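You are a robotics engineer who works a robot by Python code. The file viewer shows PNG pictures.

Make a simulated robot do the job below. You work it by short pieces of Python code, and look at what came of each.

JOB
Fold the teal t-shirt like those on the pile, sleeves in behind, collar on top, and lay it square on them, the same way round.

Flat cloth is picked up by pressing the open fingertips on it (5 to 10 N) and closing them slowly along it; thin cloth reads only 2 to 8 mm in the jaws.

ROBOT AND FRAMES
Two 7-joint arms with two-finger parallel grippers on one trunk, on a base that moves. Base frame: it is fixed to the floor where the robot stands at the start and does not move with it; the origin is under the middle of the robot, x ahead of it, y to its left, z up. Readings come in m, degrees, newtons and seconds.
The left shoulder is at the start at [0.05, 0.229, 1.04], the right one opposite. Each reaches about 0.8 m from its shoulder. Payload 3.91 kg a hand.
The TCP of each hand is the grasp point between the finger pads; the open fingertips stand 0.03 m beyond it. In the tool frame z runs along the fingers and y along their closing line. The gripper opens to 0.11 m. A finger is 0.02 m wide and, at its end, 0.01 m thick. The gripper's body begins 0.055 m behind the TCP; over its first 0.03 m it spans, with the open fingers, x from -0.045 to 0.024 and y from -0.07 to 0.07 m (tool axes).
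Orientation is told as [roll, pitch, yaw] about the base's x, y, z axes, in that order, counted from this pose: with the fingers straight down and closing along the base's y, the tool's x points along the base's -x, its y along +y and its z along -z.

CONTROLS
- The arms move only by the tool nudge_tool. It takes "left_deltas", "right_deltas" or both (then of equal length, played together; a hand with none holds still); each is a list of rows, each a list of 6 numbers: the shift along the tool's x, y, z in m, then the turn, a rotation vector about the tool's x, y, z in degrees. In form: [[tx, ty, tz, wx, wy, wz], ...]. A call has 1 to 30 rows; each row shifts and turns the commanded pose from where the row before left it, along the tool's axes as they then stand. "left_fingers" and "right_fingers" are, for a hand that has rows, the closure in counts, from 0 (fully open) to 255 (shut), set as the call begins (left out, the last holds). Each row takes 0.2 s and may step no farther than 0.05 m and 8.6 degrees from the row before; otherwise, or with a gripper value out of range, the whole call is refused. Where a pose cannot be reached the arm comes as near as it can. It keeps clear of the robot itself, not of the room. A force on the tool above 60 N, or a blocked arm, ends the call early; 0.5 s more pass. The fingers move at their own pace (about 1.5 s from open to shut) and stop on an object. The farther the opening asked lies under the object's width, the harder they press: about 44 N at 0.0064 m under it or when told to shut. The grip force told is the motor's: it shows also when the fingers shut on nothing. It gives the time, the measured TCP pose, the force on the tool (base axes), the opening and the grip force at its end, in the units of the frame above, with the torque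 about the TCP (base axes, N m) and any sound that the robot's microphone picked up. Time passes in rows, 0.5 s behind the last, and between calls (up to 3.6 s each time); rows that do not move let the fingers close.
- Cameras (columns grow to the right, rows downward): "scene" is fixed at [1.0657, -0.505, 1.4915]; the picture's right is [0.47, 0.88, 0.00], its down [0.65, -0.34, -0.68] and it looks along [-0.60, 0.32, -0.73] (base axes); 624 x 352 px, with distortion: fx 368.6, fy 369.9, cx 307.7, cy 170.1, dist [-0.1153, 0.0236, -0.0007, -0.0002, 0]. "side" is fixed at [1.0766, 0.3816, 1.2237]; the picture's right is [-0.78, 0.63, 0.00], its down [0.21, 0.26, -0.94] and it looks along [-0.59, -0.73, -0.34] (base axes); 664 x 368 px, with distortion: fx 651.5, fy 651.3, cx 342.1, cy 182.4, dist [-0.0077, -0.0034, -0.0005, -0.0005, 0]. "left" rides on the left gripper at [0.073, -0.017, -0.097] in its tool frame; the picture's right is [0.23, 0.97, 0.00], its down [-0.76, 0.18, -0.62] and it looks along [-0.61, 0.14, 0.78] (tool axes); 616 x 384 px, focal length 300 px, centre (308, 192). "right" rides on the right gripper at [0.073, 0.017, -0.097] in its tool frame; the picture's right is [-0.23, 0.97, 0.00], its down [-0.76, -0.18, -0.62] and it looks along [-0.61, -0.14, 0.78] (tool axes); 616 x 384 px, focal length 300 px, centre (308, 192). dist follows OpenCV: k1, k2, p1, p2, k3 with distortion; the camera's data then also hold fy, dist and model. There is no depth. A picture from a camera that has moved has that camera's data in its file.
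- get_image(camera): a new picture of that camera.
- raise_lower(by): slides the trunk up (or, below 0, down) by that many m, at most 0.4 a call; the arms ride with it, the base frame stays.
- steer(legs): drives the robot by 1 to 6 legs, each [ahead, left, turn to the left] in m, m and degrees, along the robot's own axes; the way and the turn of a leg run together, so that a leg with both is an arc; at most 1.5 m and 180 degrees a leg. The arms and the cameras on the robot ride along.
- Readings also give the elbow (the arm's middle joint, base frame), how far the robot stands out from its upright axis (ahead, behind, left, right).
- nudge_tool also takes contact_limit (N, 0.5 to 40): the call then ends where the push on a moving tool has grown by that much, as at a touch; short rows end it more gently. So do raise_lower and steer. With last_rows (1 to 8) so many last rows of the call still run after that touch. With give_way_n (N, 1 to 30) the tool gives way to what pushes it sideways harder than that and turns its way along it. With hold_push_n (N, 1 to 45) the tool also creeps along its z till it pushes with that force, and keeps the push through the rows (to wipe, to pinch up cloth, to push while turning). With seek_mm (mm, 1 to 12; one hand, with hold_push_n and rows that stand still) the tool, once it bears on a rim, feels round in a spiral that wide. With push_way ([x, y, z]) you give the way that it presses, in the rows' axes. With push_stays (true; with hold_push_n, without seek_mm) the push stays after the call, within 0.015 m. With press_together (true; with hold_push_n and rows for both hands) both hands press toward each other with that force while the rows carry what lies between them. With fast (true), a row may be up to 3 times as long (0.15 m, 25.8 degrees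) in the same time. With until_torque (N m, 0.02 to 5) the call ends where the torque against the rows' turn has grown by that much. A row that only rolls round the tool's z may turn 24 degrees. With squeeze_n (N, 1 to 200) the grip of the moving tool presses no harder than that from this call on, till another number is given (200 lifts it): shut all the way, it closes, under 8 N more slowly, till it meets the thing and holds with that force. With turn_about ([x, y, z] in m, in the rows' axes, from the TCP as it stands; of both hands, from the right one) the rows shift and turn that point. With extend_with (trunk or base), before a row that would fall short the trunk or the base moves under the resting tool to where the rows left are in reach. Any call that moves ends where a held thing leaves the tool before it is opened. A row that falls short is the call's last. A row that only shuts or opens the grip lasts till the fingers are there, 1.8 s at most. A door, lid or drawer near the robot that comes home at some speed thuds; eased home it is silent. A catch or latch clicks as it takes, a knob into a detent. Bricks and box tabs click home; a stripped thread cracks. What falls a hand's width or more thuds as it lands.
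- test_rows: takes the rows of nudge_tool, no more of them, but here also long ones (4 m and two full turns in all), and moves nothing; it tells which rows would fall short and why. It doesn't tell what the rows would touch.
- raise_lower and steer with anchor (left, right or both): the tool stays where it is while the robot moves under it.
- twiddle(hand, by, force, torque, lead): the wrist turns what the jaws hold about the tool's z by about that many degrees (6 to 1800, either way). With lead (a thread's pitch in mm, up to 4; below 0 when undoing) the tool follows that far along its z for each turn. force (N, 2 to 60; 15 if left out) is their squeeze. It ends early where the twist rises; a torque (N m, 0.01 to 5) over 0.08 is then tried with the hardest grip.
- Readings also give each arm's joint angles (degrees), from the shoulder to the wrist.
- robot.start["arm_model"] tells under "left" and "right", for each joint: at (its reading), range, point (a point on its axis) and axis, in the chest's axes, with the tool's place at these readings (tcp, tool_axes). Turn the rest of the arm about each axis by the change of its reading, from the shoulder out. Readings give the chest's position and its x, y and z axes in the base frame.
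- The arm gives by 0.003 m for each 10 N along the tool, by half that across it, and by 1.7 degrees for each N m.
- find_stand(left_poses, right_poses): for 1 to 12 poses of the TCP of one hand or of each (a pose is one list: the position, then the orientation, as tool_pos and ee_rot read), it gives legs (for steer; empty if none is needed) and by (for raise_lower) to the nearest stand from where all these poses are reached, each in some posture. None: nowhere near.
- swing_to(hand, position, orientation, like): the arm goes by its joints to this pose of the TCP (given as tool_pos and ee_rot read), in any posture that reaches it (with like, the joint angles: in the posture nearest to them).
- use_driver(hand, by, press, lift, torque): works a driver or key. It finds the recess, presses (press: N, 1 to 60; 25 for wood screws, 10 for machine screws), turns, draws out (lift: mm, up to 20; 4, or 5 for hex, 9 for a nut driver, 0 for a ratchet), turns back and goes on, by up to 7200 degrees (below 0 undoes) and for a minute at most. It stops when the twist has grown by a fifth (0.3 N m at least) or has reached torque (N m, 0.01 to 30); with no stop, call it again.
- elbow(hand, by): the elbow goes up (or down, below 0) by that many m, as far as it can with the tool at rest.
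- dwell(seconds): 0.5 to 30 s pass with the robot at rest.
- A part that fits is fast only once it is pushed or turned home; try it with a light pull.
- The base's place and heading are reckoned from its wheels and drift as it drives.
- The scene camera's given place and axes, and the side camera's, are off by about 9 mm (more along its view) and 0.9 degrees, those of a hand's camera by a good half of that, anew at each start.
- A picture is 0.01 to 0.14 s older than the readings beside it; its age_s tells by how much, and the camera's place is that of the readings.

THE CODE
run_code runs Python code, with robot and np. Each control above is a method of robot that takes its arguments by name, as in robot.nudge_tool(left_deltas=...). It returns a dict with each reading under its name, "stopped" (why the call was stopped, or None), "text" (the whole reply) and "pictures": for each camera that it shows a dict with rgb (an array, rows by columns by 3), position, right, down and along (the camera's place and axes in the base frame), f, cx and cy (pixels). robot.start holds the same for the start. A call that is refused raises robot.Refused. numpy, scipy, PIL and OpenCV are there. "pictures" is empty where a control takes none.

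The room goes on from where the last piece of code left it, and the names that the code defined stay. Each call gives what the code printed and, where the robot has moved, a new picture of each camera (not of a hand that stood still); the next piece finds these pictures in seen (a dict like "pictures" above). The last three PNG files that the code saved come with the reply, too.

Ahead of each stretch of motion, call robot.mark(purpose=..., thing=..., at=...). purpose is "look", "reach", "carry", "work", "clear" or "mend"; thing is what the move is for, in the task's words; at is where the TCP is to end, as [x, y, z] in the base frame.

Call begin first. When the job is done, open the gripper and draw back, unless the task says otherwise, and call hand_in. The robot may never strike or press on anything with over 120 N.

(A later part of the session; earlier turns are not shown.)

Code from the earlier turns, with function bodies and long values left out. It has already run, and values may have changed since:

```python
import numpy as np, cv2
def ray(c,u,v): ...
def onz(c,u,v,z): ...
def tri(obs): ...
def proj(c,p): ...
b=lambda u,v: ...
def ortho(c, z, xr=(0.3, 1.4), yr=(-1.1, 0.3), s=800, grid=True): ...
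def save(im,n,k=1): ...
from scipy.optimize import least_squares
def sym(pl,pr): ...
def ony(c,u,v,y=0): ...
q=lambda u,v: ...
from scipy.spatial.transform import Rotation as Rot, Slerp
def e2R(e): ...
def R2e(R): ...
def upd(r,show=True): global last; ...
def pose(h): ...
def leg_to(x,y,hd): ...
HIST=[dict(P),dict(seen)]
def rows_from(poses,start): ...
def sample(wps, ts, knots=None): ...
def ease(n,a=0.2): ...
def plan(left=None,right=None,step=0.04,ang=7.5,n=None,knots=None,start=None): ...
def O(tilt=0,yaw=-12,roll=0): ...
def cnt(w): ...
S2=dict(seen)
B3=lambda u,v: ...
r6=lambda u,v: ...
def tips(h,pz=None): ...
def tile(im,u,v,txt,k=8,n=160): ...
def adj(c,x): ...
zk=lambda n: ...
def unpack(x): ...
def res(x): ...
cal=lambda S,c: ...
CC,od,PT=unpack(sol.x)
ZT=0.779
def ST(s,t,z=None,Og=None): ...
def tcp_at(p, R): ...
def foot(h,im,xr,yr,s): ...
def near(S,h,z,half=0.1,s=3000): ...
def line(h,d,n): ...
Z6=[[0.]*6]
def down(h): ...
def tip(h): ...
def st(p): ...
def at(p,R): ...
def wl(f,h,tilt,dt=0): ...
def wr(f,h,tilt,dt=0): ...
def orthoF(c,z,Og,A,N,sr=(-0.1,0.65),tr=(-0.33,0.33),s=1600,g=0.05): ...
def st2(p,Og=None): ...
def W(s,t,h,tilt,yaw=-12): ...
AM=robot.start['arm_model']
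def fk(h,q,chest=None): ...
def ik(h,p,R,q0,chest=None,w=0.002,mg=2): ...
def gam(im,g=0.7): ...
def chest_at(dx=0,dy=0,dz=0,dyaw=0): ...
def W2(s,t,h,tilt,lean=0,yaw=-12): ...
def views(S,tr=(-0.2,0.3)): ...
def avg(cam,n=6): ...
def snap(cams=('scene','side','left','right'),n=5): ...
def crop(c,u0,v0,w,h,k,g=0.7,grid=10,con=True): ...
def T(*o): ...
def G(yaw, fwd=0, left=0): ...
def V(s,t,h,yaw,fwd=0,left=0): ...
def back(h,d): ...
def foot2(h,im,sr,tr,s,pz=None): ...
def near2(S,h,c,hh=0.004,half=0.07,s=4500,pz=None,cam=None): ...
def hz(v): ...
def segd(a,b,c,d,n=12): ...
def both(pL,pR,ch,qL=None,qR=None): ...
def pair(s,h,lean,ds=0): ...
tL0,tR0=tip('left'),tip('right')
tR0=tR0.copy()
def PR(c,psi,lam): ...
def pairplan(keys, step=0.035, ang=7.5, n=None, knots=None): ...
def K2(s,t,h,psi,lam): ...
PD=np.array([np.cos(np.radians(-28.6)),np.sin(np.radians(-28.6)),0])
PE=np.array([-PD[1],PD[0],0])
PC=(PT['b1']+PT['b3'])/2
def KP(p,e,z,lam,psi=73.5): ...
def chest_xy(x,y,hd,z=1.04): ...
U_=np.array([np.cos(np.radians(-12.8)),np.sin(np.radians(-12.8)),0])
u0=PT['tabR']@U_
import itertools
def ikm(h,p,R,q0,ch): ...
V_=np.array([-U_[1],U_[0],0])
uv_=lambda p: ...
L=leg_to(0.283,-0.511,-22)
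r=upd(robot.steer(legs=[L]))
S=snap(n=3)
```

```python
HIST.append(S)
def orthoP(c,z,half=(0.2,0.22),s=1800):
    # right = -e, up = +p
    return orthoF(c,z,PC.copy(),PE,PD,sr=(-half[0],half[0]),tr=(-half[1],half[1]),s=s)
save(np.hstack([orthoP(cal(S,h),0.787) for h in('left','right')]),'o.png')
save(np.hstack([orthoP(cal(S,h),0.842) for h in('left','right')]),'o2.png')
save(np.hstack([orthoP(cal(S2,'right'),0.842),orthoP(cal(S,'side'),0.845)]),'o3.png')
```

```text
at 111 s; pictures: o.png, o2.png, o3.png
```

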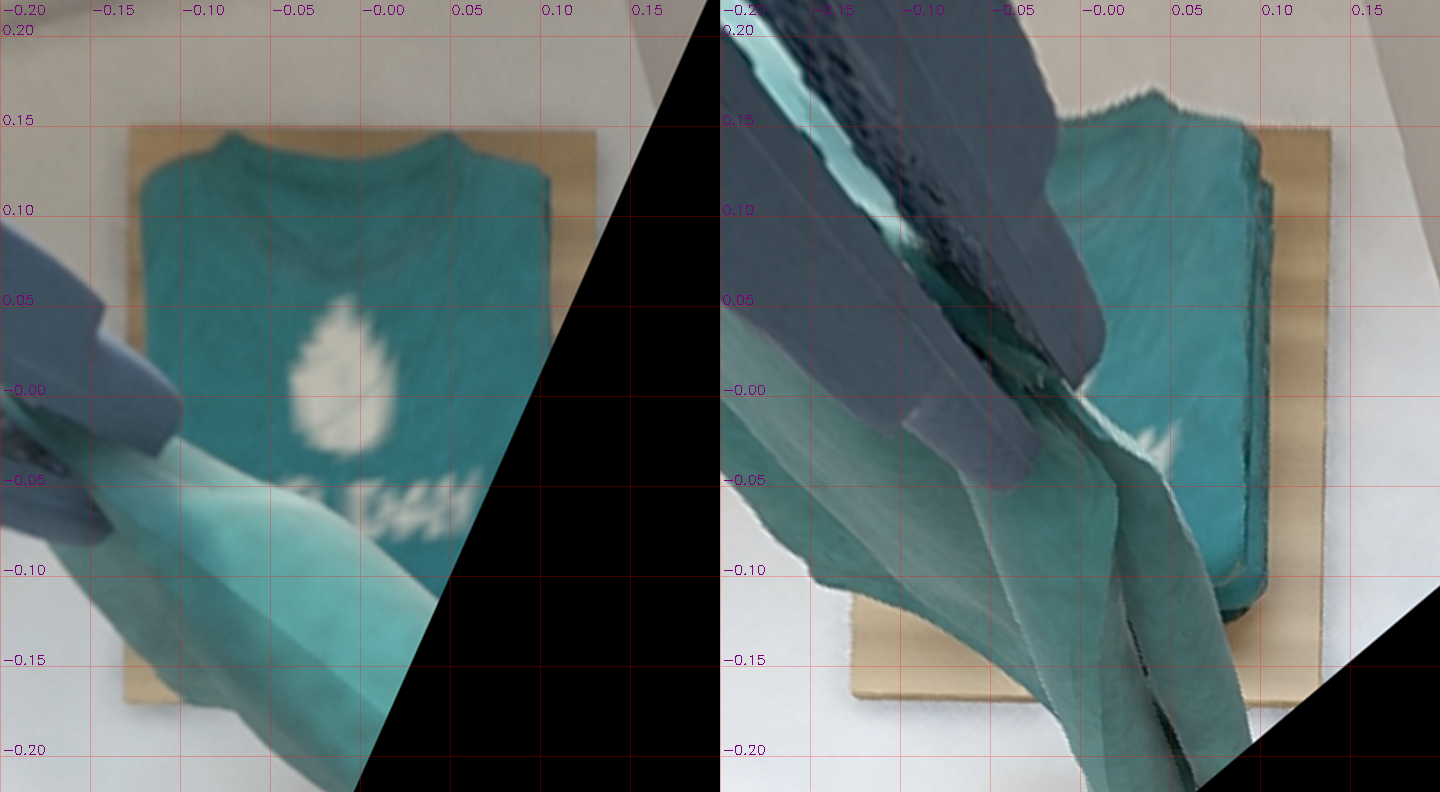

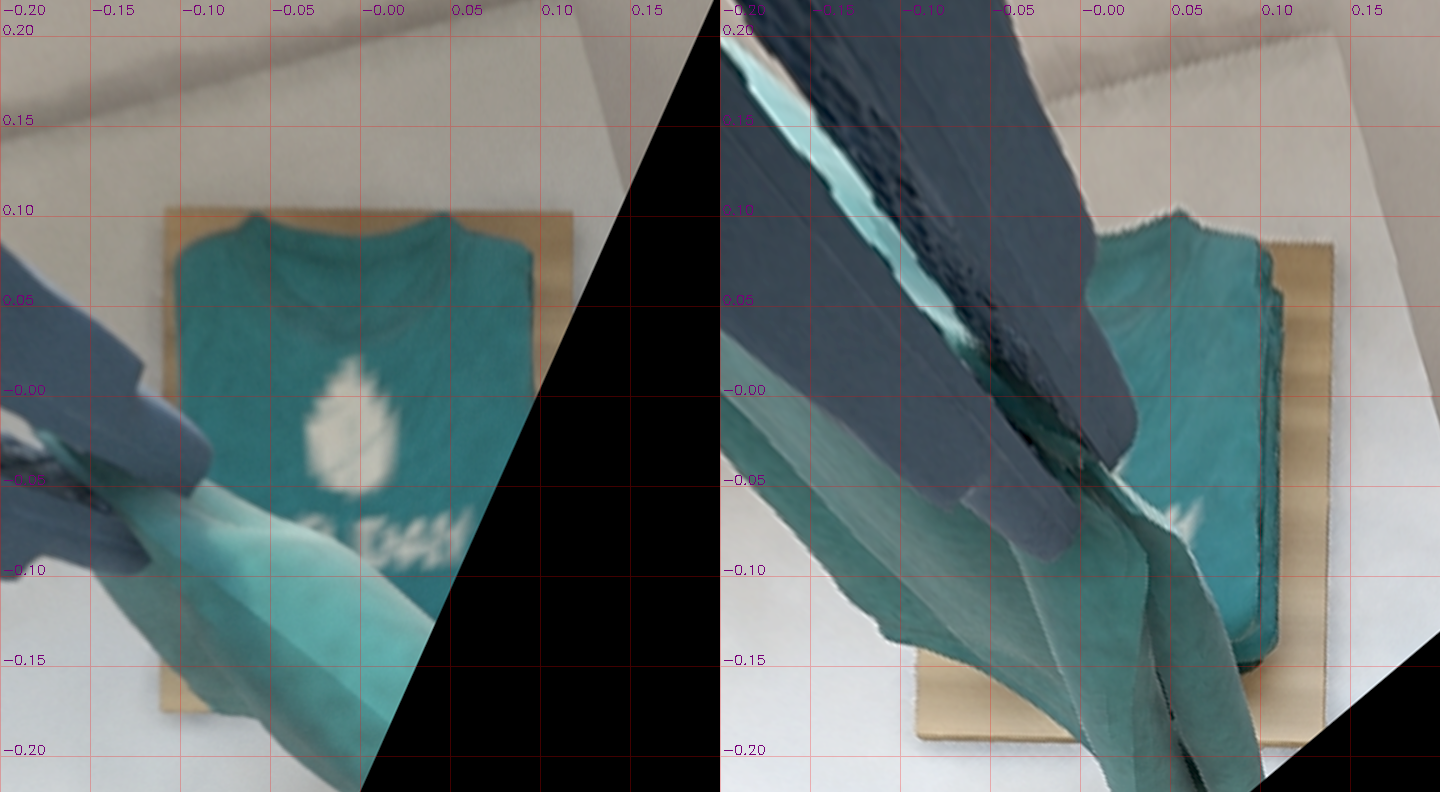

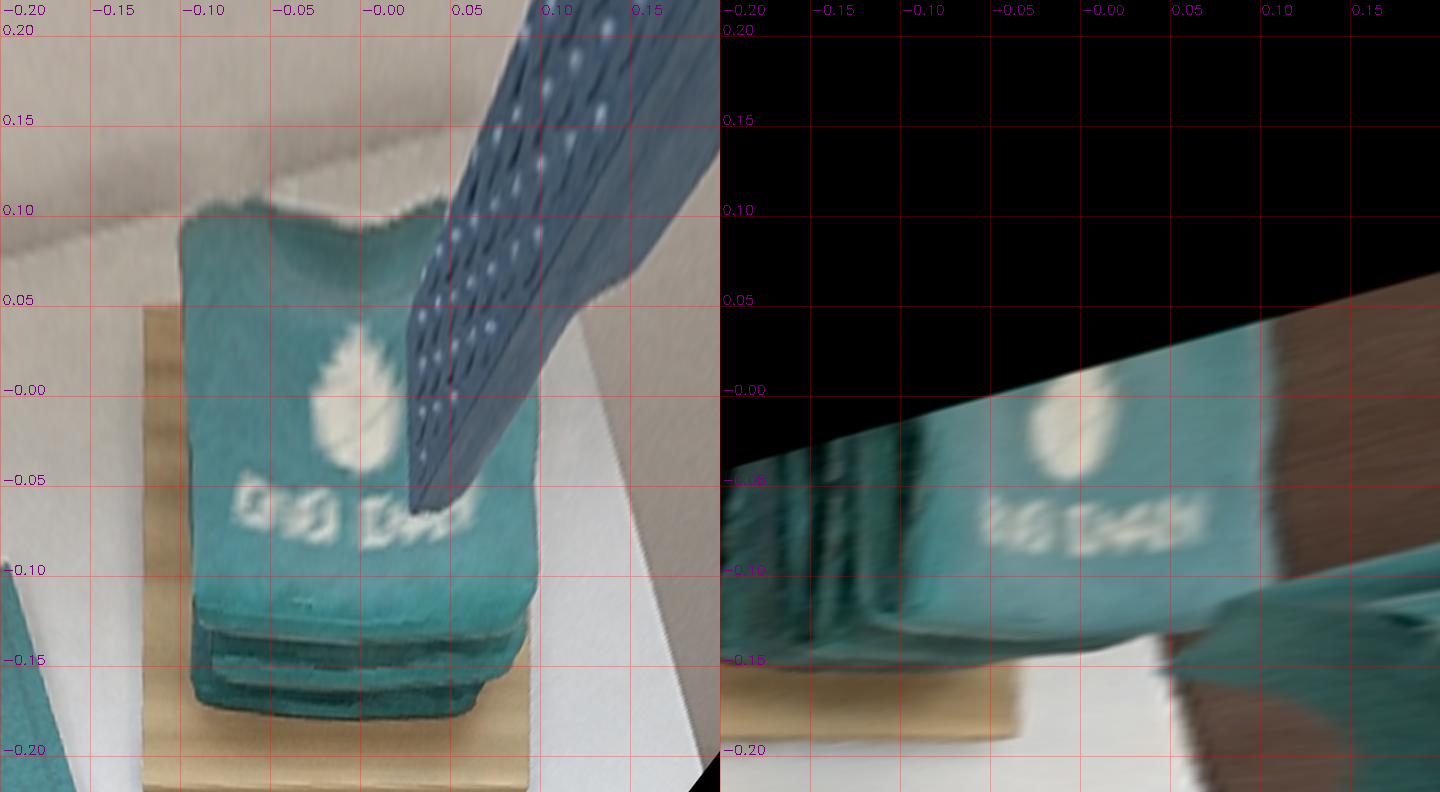

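```python
def cnow(): return (tip('left')+tip('right'))/2
def pe(p): return np.round([(p-PC)@PD,(p-PC)@PE,p[2]],4)
d=tip('left')-tip('right');d0=tL0-tR0
psi=np.degrees(np.arctan2(d[1],d[0])-np.arctan2(d0[1],d0[0]));PSI=61.4-np.degrees(np.arctan2(d0[1],d0[0]))
print(pe(cnow()),psi,PSI)
ks=[[*cnow(),psi,-12],KP(-0.12,0.0,1.118,-45,50),KP(0.01,0,1.108,-67,67),KP(0.13,0,1.09,-76,PSI)]
pl=pairplan(ks,step=0.028,ang=6)
t=robot.test_rows(**pl);print(len(pl['left_deltas']),t['text'])
if 'every row' in t['text']:
    robot.mark(purpose='carry',thing='teal t-shirt',at=list(map(float,PR(np.array(ks[-1][:3]),*ks[-1][3:])[0][0])))
    r=upd(robot.nudge_tool(**pl))
    S=snap(n=3);print(pe(tip('left')),pe(tip('right')))
```

```text
[-0.2037 -0.0389  1.1011] 34.937409226324164 73.98198646741162
21 every row is in reach
t 115.9 stopped None
left [ 0.9797 -0.7804  1.0976] [-76.2, -0.1, 61.8] F [0.4, 0.7, -0.7] w 0.0055 44.6 q [111.1, 6.1, -109.4, 57.2, -134.9, 41.8, -12.6]
right [ 0.9061 -0.9146  1.097 ] [-76.1, -4.4, 72.5] F [-0.6, 1.1, -0.2] w 0.0063 44.2 q [125.0, 20.8, -130.1, 75.4, -135.8, 31.9, -172.9]
[0.1303 0.0729 1.0904] [ 0.1292 -0.0743  1.0898]
at 116 s; pictures: scene, right, left, side
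```

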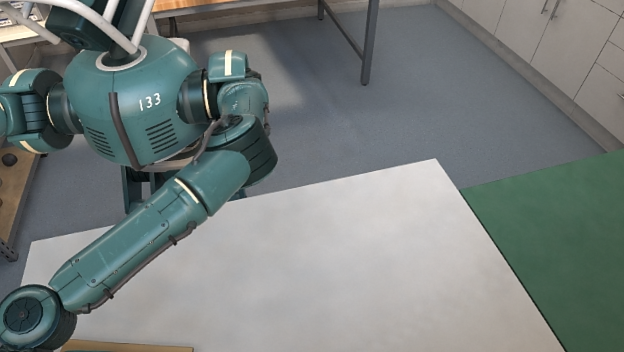

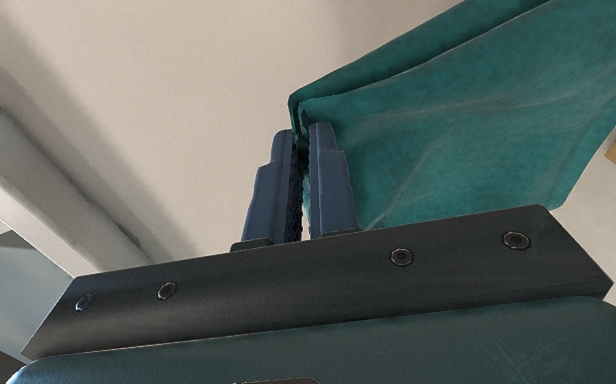

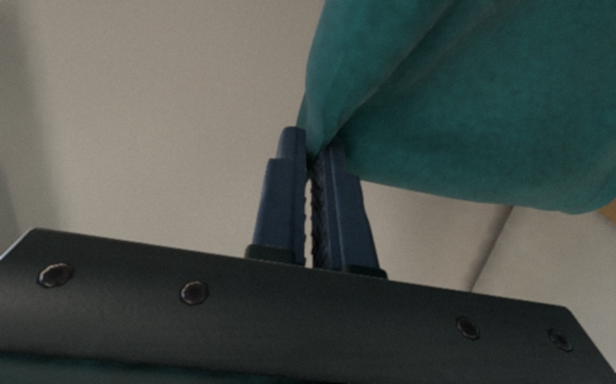

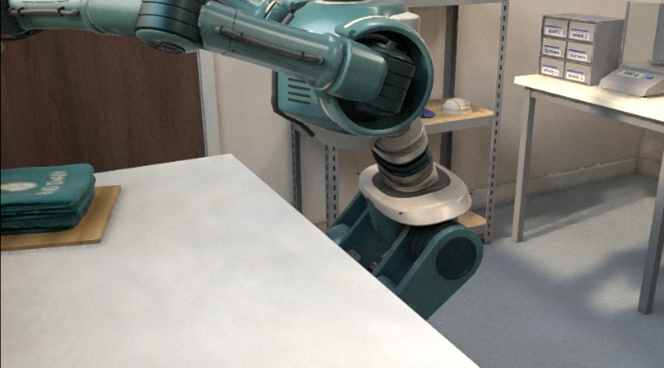

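```python
HIST.append(S)
lf,rt=cal(S,'left'),cal(S,'right')
save(np.hstack([crop(S['right'],416,0,200,260,4,grid=20),crop(S['left'],416,0,200,260,4,grid=20)]),'b.png')
def TP(*o):
    p,e=tri(o);return pe(p),np.round(e,4)
print(TP((lf,590,211),(rt,560,207)),TP((lf,612,200),(rt,560,207)))
for p_ in (0.10,0.12,0.14,0.16):
    row=[]
    for c,uv in((rt,(560,207)),(rt,(615,125)),(lf,(580,213)),(lf,(612,200))):
        o,r_=ray(c,*uv);k=(p_-(o-PC)@PD)/(r_@PD);row.append(pe(o+k*r_))
    print(row)
```

```text
(array([0.1123, 0.0929, 0.8925]), array([0.0057, 0.0057])) (array([0.1048, 0.0752, 0.9059]), array([0.0066, 0.0066]))
[array([0.1   , 0.0454, 0.9301]), array([ 0.1   , -0.0325,  0.9296]), array([0.1   , 0.0885, 0.9164]), array([0.1   , 0.0772, 0.9002])]
[array([0.12  , 0.0981, 0.8898]), array([0.12  , 0.0016, 0.8892]), array([0.12  , 0.1085, 0.8653]), array([0.12  , 0.0946, 0.8454])]
[array([0.14  , 0.1508, 0.8495]), array([0.14  , 0.0357, 0.8488]), array([0.14  , 0.1286, 0.8143]), array([0.14  , 0.112 , 0.7905])]
[array([0.16  , 0.2034, 0.8093]), array([0.16  , 0.0698, 0.8084]), array([0.16  , 0.1486, 0.7633]), array([0.16  , 0.1295, 0.7357])]
at 116 s; pictures: b.png
```

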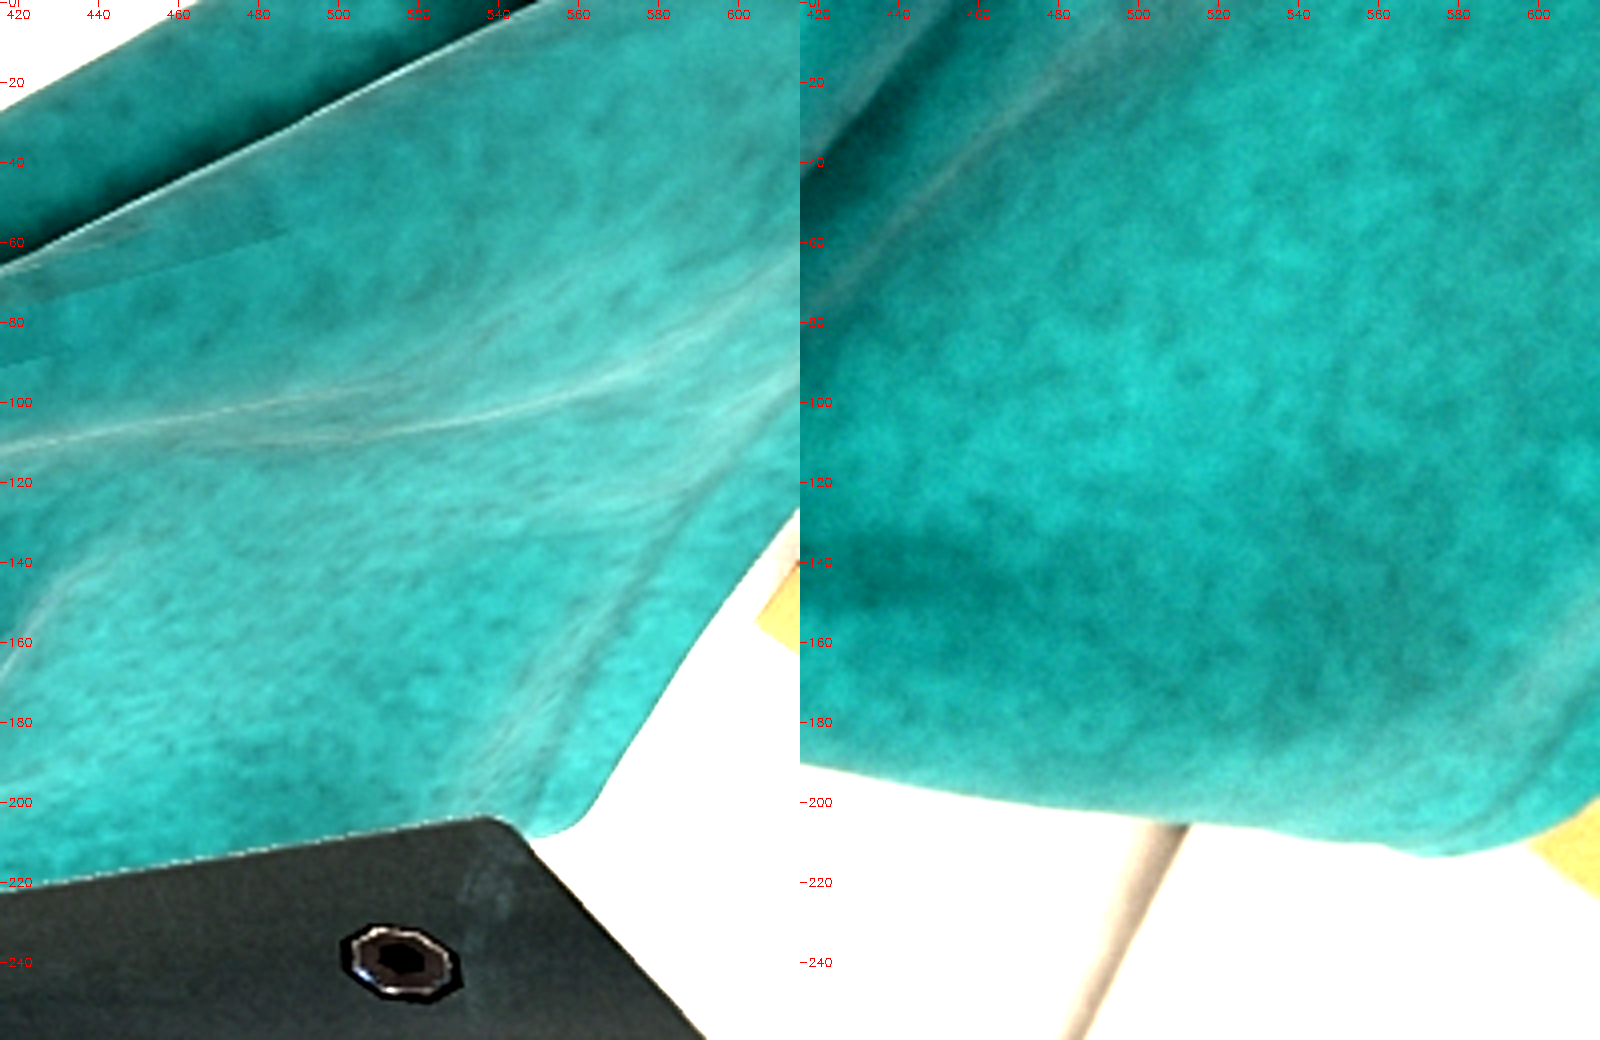

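```python
ks=[[*cnow(),PSI,-76],KP(0.144,0,1.06,-76,PSI),KP(0.145,0,1.022,-76,PSI)]
pl=pairplan(ks,step=0.018)
t=robot.test_rows(**pl);print(len(pl['left_deltas']),t['text'])
if 'every row' in t['text']:
    robot.mark(purpose='carry',thing='teal t-shirt',at=list(map(float,PR(np.array(KP(-0.12,0,0.865,0)[:3]),PSI,-60)[0][0])))
    r=upd(robot.nudge_tool(**pl))
    S=snap(('left','right'),n=2);HIST.append(S)
    save(np.hstack([gam(S['right']['rgb']),gam(S['left']['rgb'])]),'b.png')
    ks=[[*cnow(),PSI,-76],KP(0.085,0,1.014,-74,PSI),KP(-0.02,0,0.942,-68,PSI),KP(-0.098,0,0.878,-61,PSI)]
    pl=pairplan(ks,step=0.02)
    t=robot.test_rows(**pl);print(len(pl['left_deltas']),t['text'])
```

```text
5 every row is in reach
t 118.0 stopped None
left [ 0.994  -0.7863  1.0301] [-76.4, -0.2, 62.3] F [0.3, 0.8, -0.6] w 0.0055 44.3 q [104.5, 4.3, -112.6, 54.4, -144.1, 39.2, -3.7]
right [ 0.9195 -0.922   1.0276] [-76.3, -3.9, 72.4] F [-0.8, 1.1, -0.7] w 0.0063 44.4 q [115.0, 21.2, -127.6, 73.7, -150.3, 33.2, -164.6]
18 every row is in reach
at 119 s; pictures: scene, right, left, side, b.png
```

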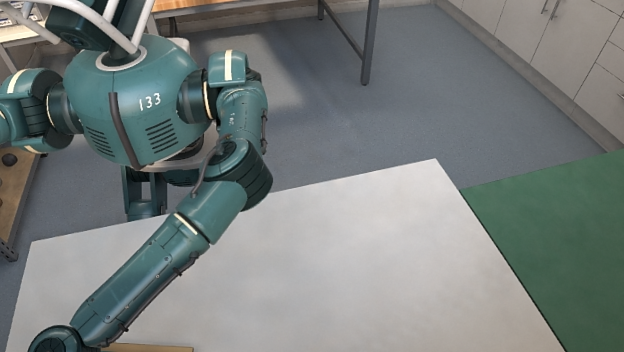

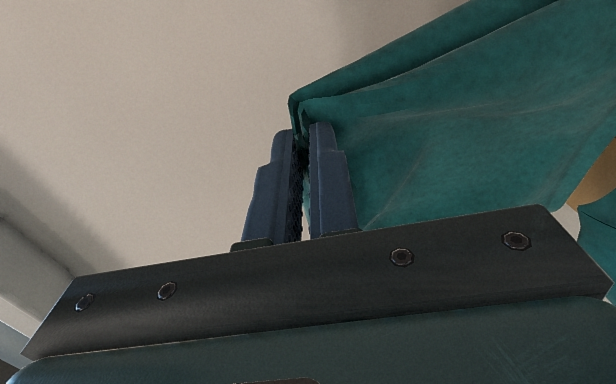

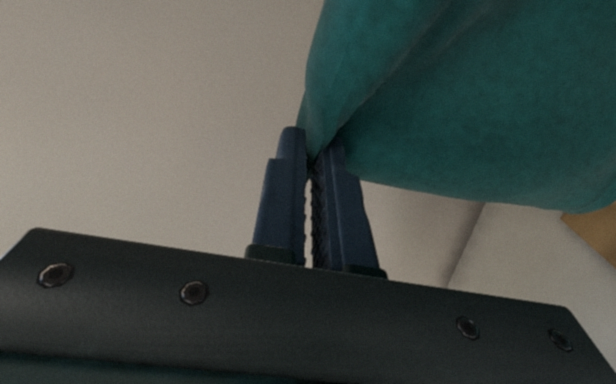

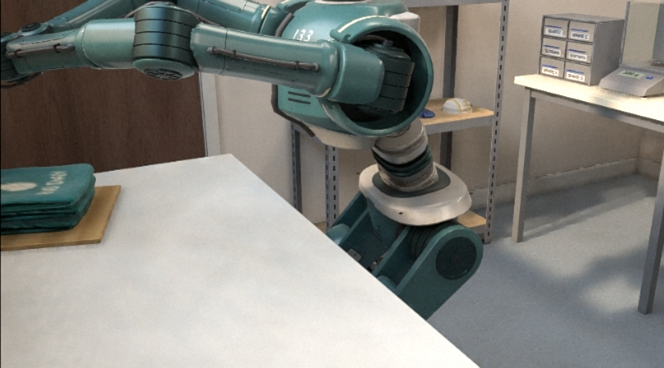

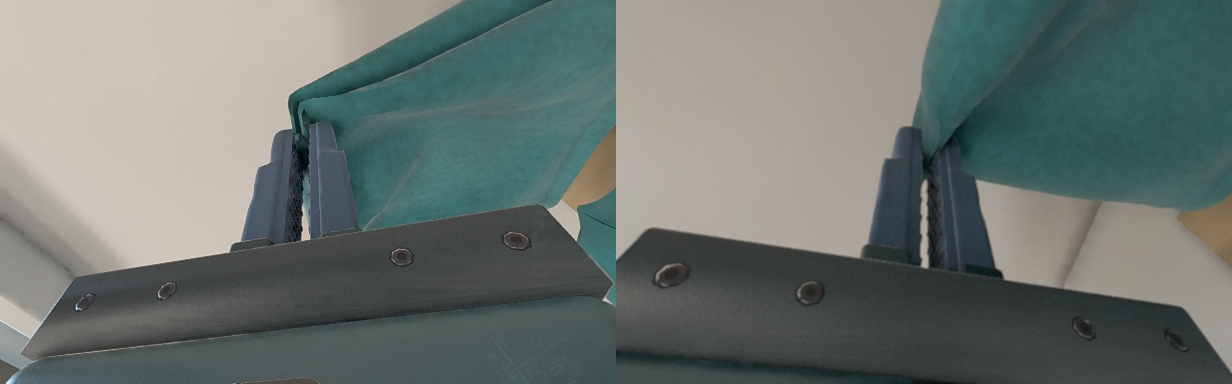

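```python
r=upd(robot.nudge_tool(**pl))
S=snap(n=3);HIST.append(S);print(pe(tip('left')),pe(tip('right')))
save(crop(S['side'],0,110,200,150,6,grid=20,con=False),'c.png')
save(np.hstack([crop(S['right'],250,0,366,260,2,grid=20),crop(S['left'],250,0,366,260,2,grid=20)]),'b.png')
```

```text
t 123.0 stopped None
left [ 0.7834 -0.6717  0.893 ] [-61.3, -0.3, 62.0] F [0.6, 0.3, -0.3] w 0.0053 44.6 q [105.1, 23.0, -116.8, 117.2, -151.8, 73.7, 19.1]
right [ 0.709  -0.8066  0.8926] [-61.4, -6.7, 71.3] F [-0.4, 0.8, -0.3] w 0.0063 44.0 q [115.2, 32.2, -129.7, 127.2, -157.0, 67.3, -146.4]
[-0.097   0.0745  0.8786] [-0.0984 -0.0738  0.8783]
at 123 s; pictures: scene, right, left, side, c.png, b.png
```

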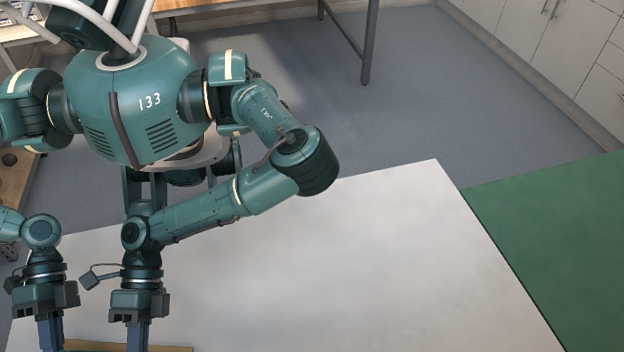

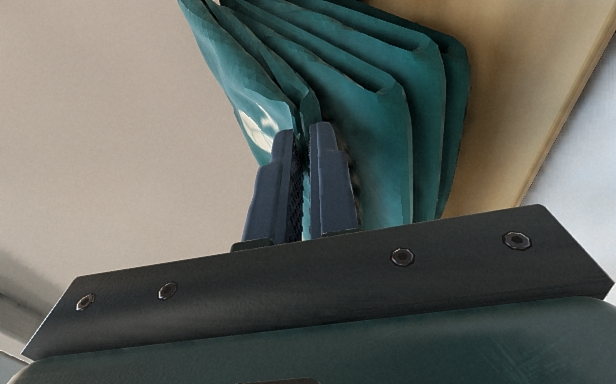

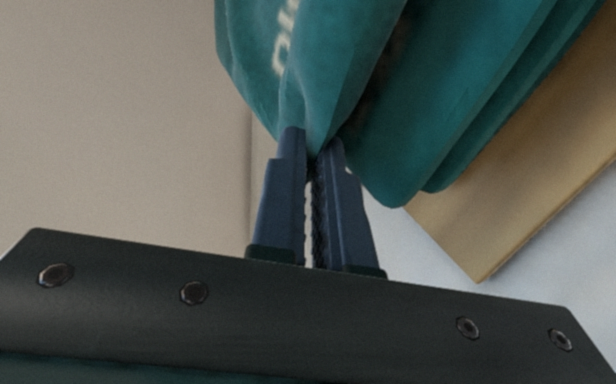

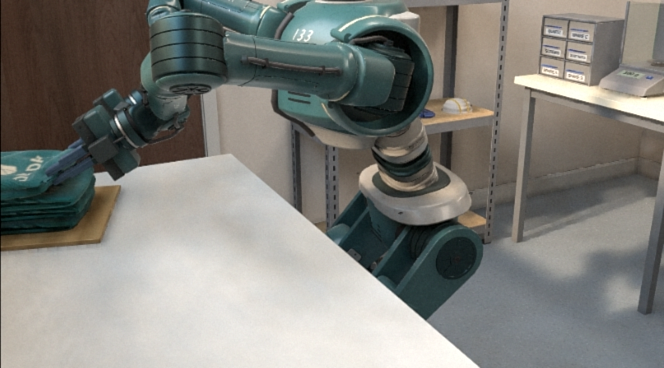

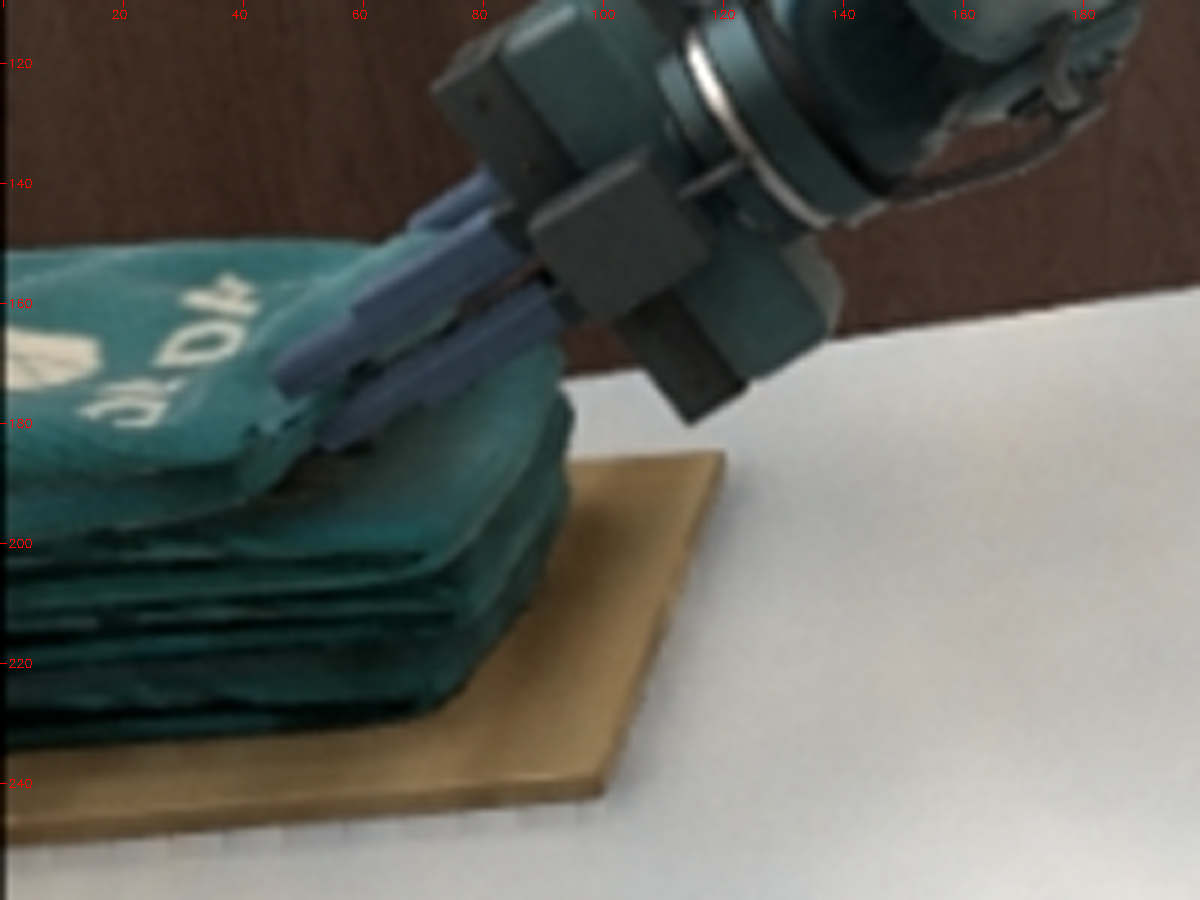

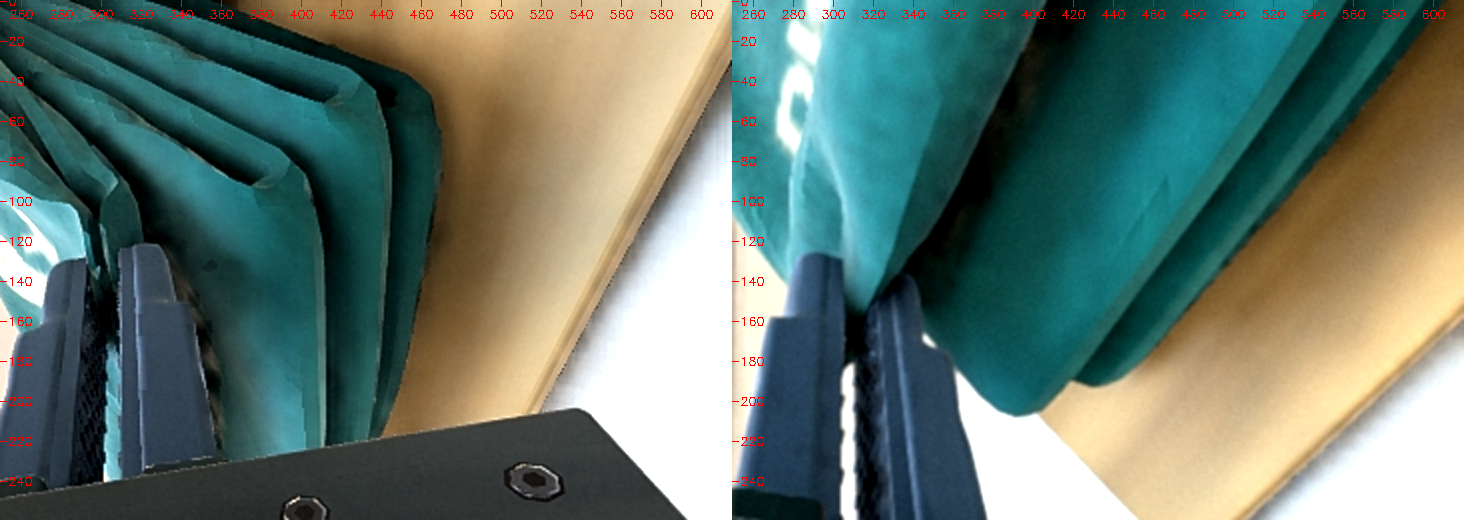

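```python
lf,rt,sd=cal(S,'left'),cal(S,'right'),cal(S,'side')
for z in(0.832,0.84,0.846):
    print(z,'pile NR',pe(onz(rt,403,88,z)),'edge',pe(onz(rt,410,180,z)),'NL',pe(onz(lf,398,206,z)),'edge',pe(onz(lf,480,100,z)),'side NL',pe(onz(sd,73,202,z)))
print('logo',TP((sd,3,170),(rt,258,125)),'D',TP((sd,19,179),(lf,279,55)))
print('board',pe(onz(lf,478,281,0.787)),pe(onz(sd,100,238.5,0.787)))
for z in (0.855,0.865): print(z,'my left edge',pe(onz(sd,0,188,z)),pe(onz(sd,38,186,z)),pe(onz(sd,43,191,z)))
print('pile left edge',pe(onz(sd,0,203,0.84)),pe(onz(sd,60,201,0.84)))
p,R=pose('left');print([proj(sd,p+R@[-0.01,y,0.03])[0] for y in(-.012,.012)])
```

```text
0.832 pile NR [-0.1141 -0.0912  0.832 ] edge [-0.1194 -0.0306  0.832 ] NL [-0.1279  0.0977  0.832 ] edge [-0.1355  0.0337  0.832 ] side NL [-0.1163  0.0691  0.832 ]
0.84 pile NR [-0.1226 -0.0991  0.84  ] edge [-0.1274 -0.0441  0.84  ] NL [-0.1326  0.0914  0.84  ] edge [-0.1396  0.0317  0.84  ] side NL [-0.1214  0.091   0.84  ]
0.846 pile NR [-0.129 -0.105  0.846] edge [-0.1334 -0.0543  0.846 ] NL [-0.1361  0.0866  0.846 ] edge [-0.1428  0.0301  0.846 ] side NL [-0.1253  0.1075  0.846 ]
logo (array([ 0.0138, -0.0253,  0.8708]), array([0.0043, 0.0043])) D (array([-0.036 ,  0.0548,  0.8717]), array([0.0023, 0.0023]))
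board [-0.1712  0.1289  0.787 ] [-0.1622  0.1272  0.787 ]
0.855 my left edge [0.0021 0.0383 0.855 ] [-0.0585  0.0414  0.855 ] [-0.0726  0.069   0.855 ]
0.865 my left edge [-0.008   0.0683  0.865 ] [-0.0669  0.0713  0.865 ] [-0.0806  0.0982  0.865 ]
pile left edge [-0.0043  0.0706  0.84  ] [-0.0994  0.0817  0.84  ]
[array([[ 49.588 , 173.5431]]), array([[ 59.1717, 185.3107]])]
at 123 s; pictures: none, as the robot has not moved
```

```python
ks=[[*cnow(),PSI,-61],KP(-0.123,-0.003,0.862,-63,PSI)]
pl=pairplan(ks,n=4)
t=robot.test_rows(**pl);print(t['text'])
if 'every row' in t['text']:
    r=upd(robot.nudge_tool(**pl))
    S=snap(n=3);HIST.append(S);print(pe(tip('left')),pe(tip('right')))
    save(crop(S['side'],0,110,200,150,6,grid=20,con=False),'c.png')
    save(np.hstack([crop(S['right'],200,0,366,260,2,grid=20),crop(S['left'],200,0,366,260,2,grid=20)]),'b.png')
```

```text
every row is in reach
t 124.0 stopped None
left [ 0.7591 -0.6622  0.8765] [-63.0, 0.1, 61.8] F [1.3, 0.2, 1.7] w 0.0055 43.8 q [102.3, 22.7, -118.2, 121.8, -157.6, 79.0, 23.6]
right [ 0.6852 -0.7973  0.8772] [-63.7, -6.7, 71.3] F [1.2, 0.1, 3.1] w 0.0063 44.4 q [111.8, 31.6, -131.0, 131.7, -163.6, 74.7, -142.0]
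[-0.1224  0.071   0.8629] [-0.1231 -0.077   0.864 ]
at 124 s; pictures: scene, right, left, side, c.png, b.png
```

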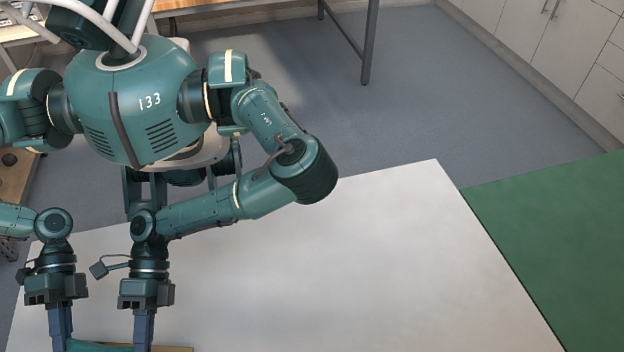

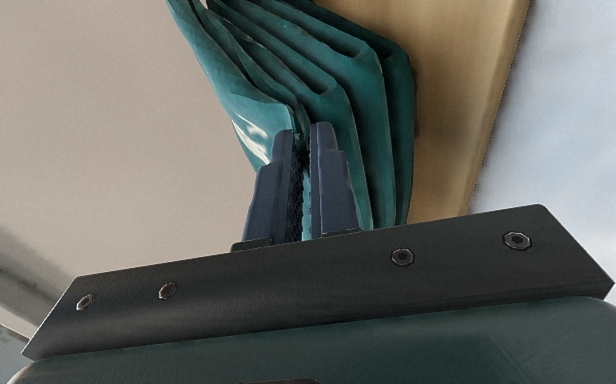

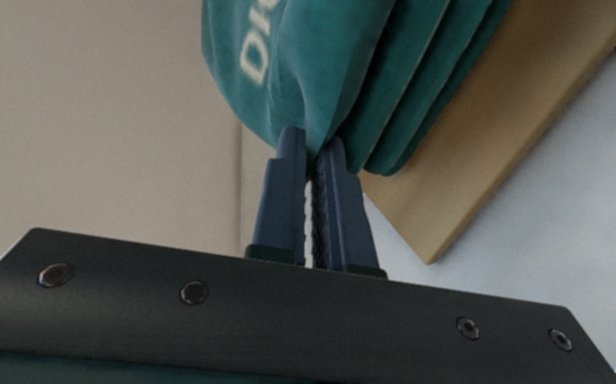

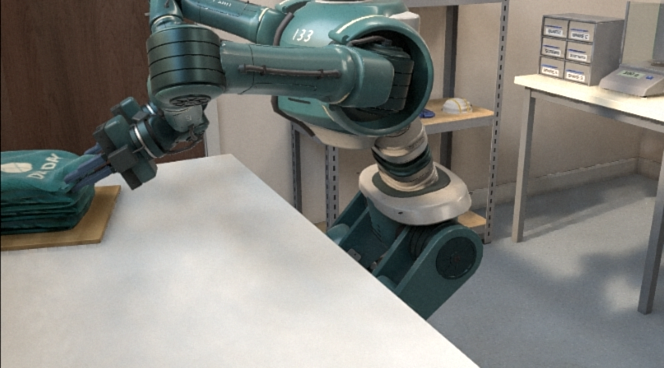

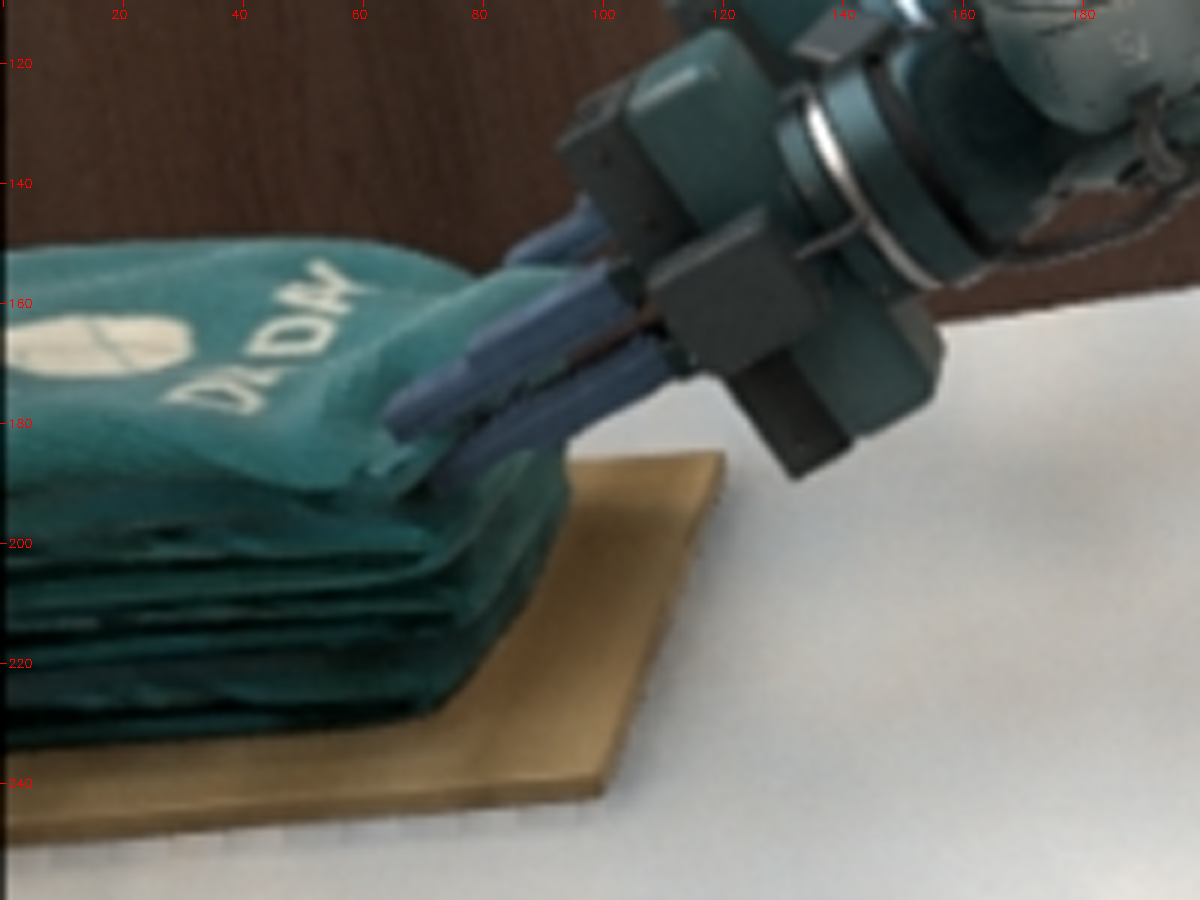

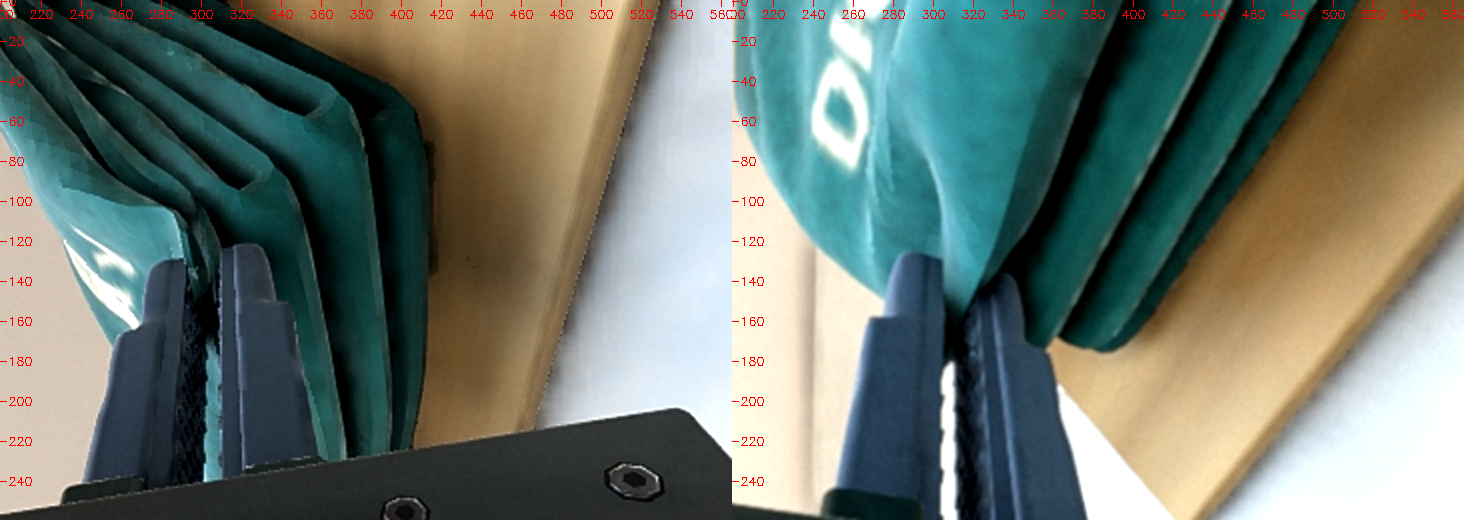

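```python
robot.mark(purpose='clear',thing='teal t-shirt',at=list(map(float,PR(np.array(KP(-0.19,-0.01,1.08,0)[:3]),45,-18)[0][0])))
r=upd(robot.nudge_tool(left_deltas=line('left',[0,0,0.007],1),right_deltas=line('right',[0,0,0.008],1)),False)
ks=[[*cnow(),PSI,-63],KP(-0.165,-0.003,0.873,-60,PSI),KP(-0.195,-0.005,0.93,-48,PSI-8),KP(-0.17,-0.01,1.08,-18,45)]
pl=pairplan(ks,step=0.03,ang=7,knots=[0,0.25,0.48,1])
pl={k:Z6*2+v for k,v in pl.items()}
t=robot.test_rows(**pl);print(len(pl['left_deltas']),t['text'])
if 'every row' in t['text']:
    r=upd(robot.nudge_tool(**pl,left_fingers=cnt(0.02),right_fingers=cnt(0.02)))
    S=snap(n=4);HIST.append(S)
    save(crop(S['side'],0,110,200,150,6,grid=20,con=False),'c.png')
    save(np.hstack([gam(S['left']['rgb']),gam(S['right']['rgb'])]),'b.png',1.3)
    save(np.hstack([orthoP(cal(S,h),0.862) for h in('left','right')]),'o2.png')
```

```text
17 every row is in reach
t 133.5 stopped None
left [ 0.758  -0.6766  1.1086] [-18.1, -0.2, 32.9] F [0.1, -0.3, 0.0] w 0.0192 0.2 q [123.4, 18.8, -92.3, 77.9, -68.6, 88.3, -63.9]
right [ 0.6288 -0.7588  1.1088] [-18.2, -11.5, 35.1] F [0.0, 0.3, -0.1] w 0.0203 0.1 q [135.4, 31.4, -96.1, 104.9, -68.9, 91.8, -162.6]
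at 133 s; pictures: scene, right, left, side, c.png, b.png, o2.png
```

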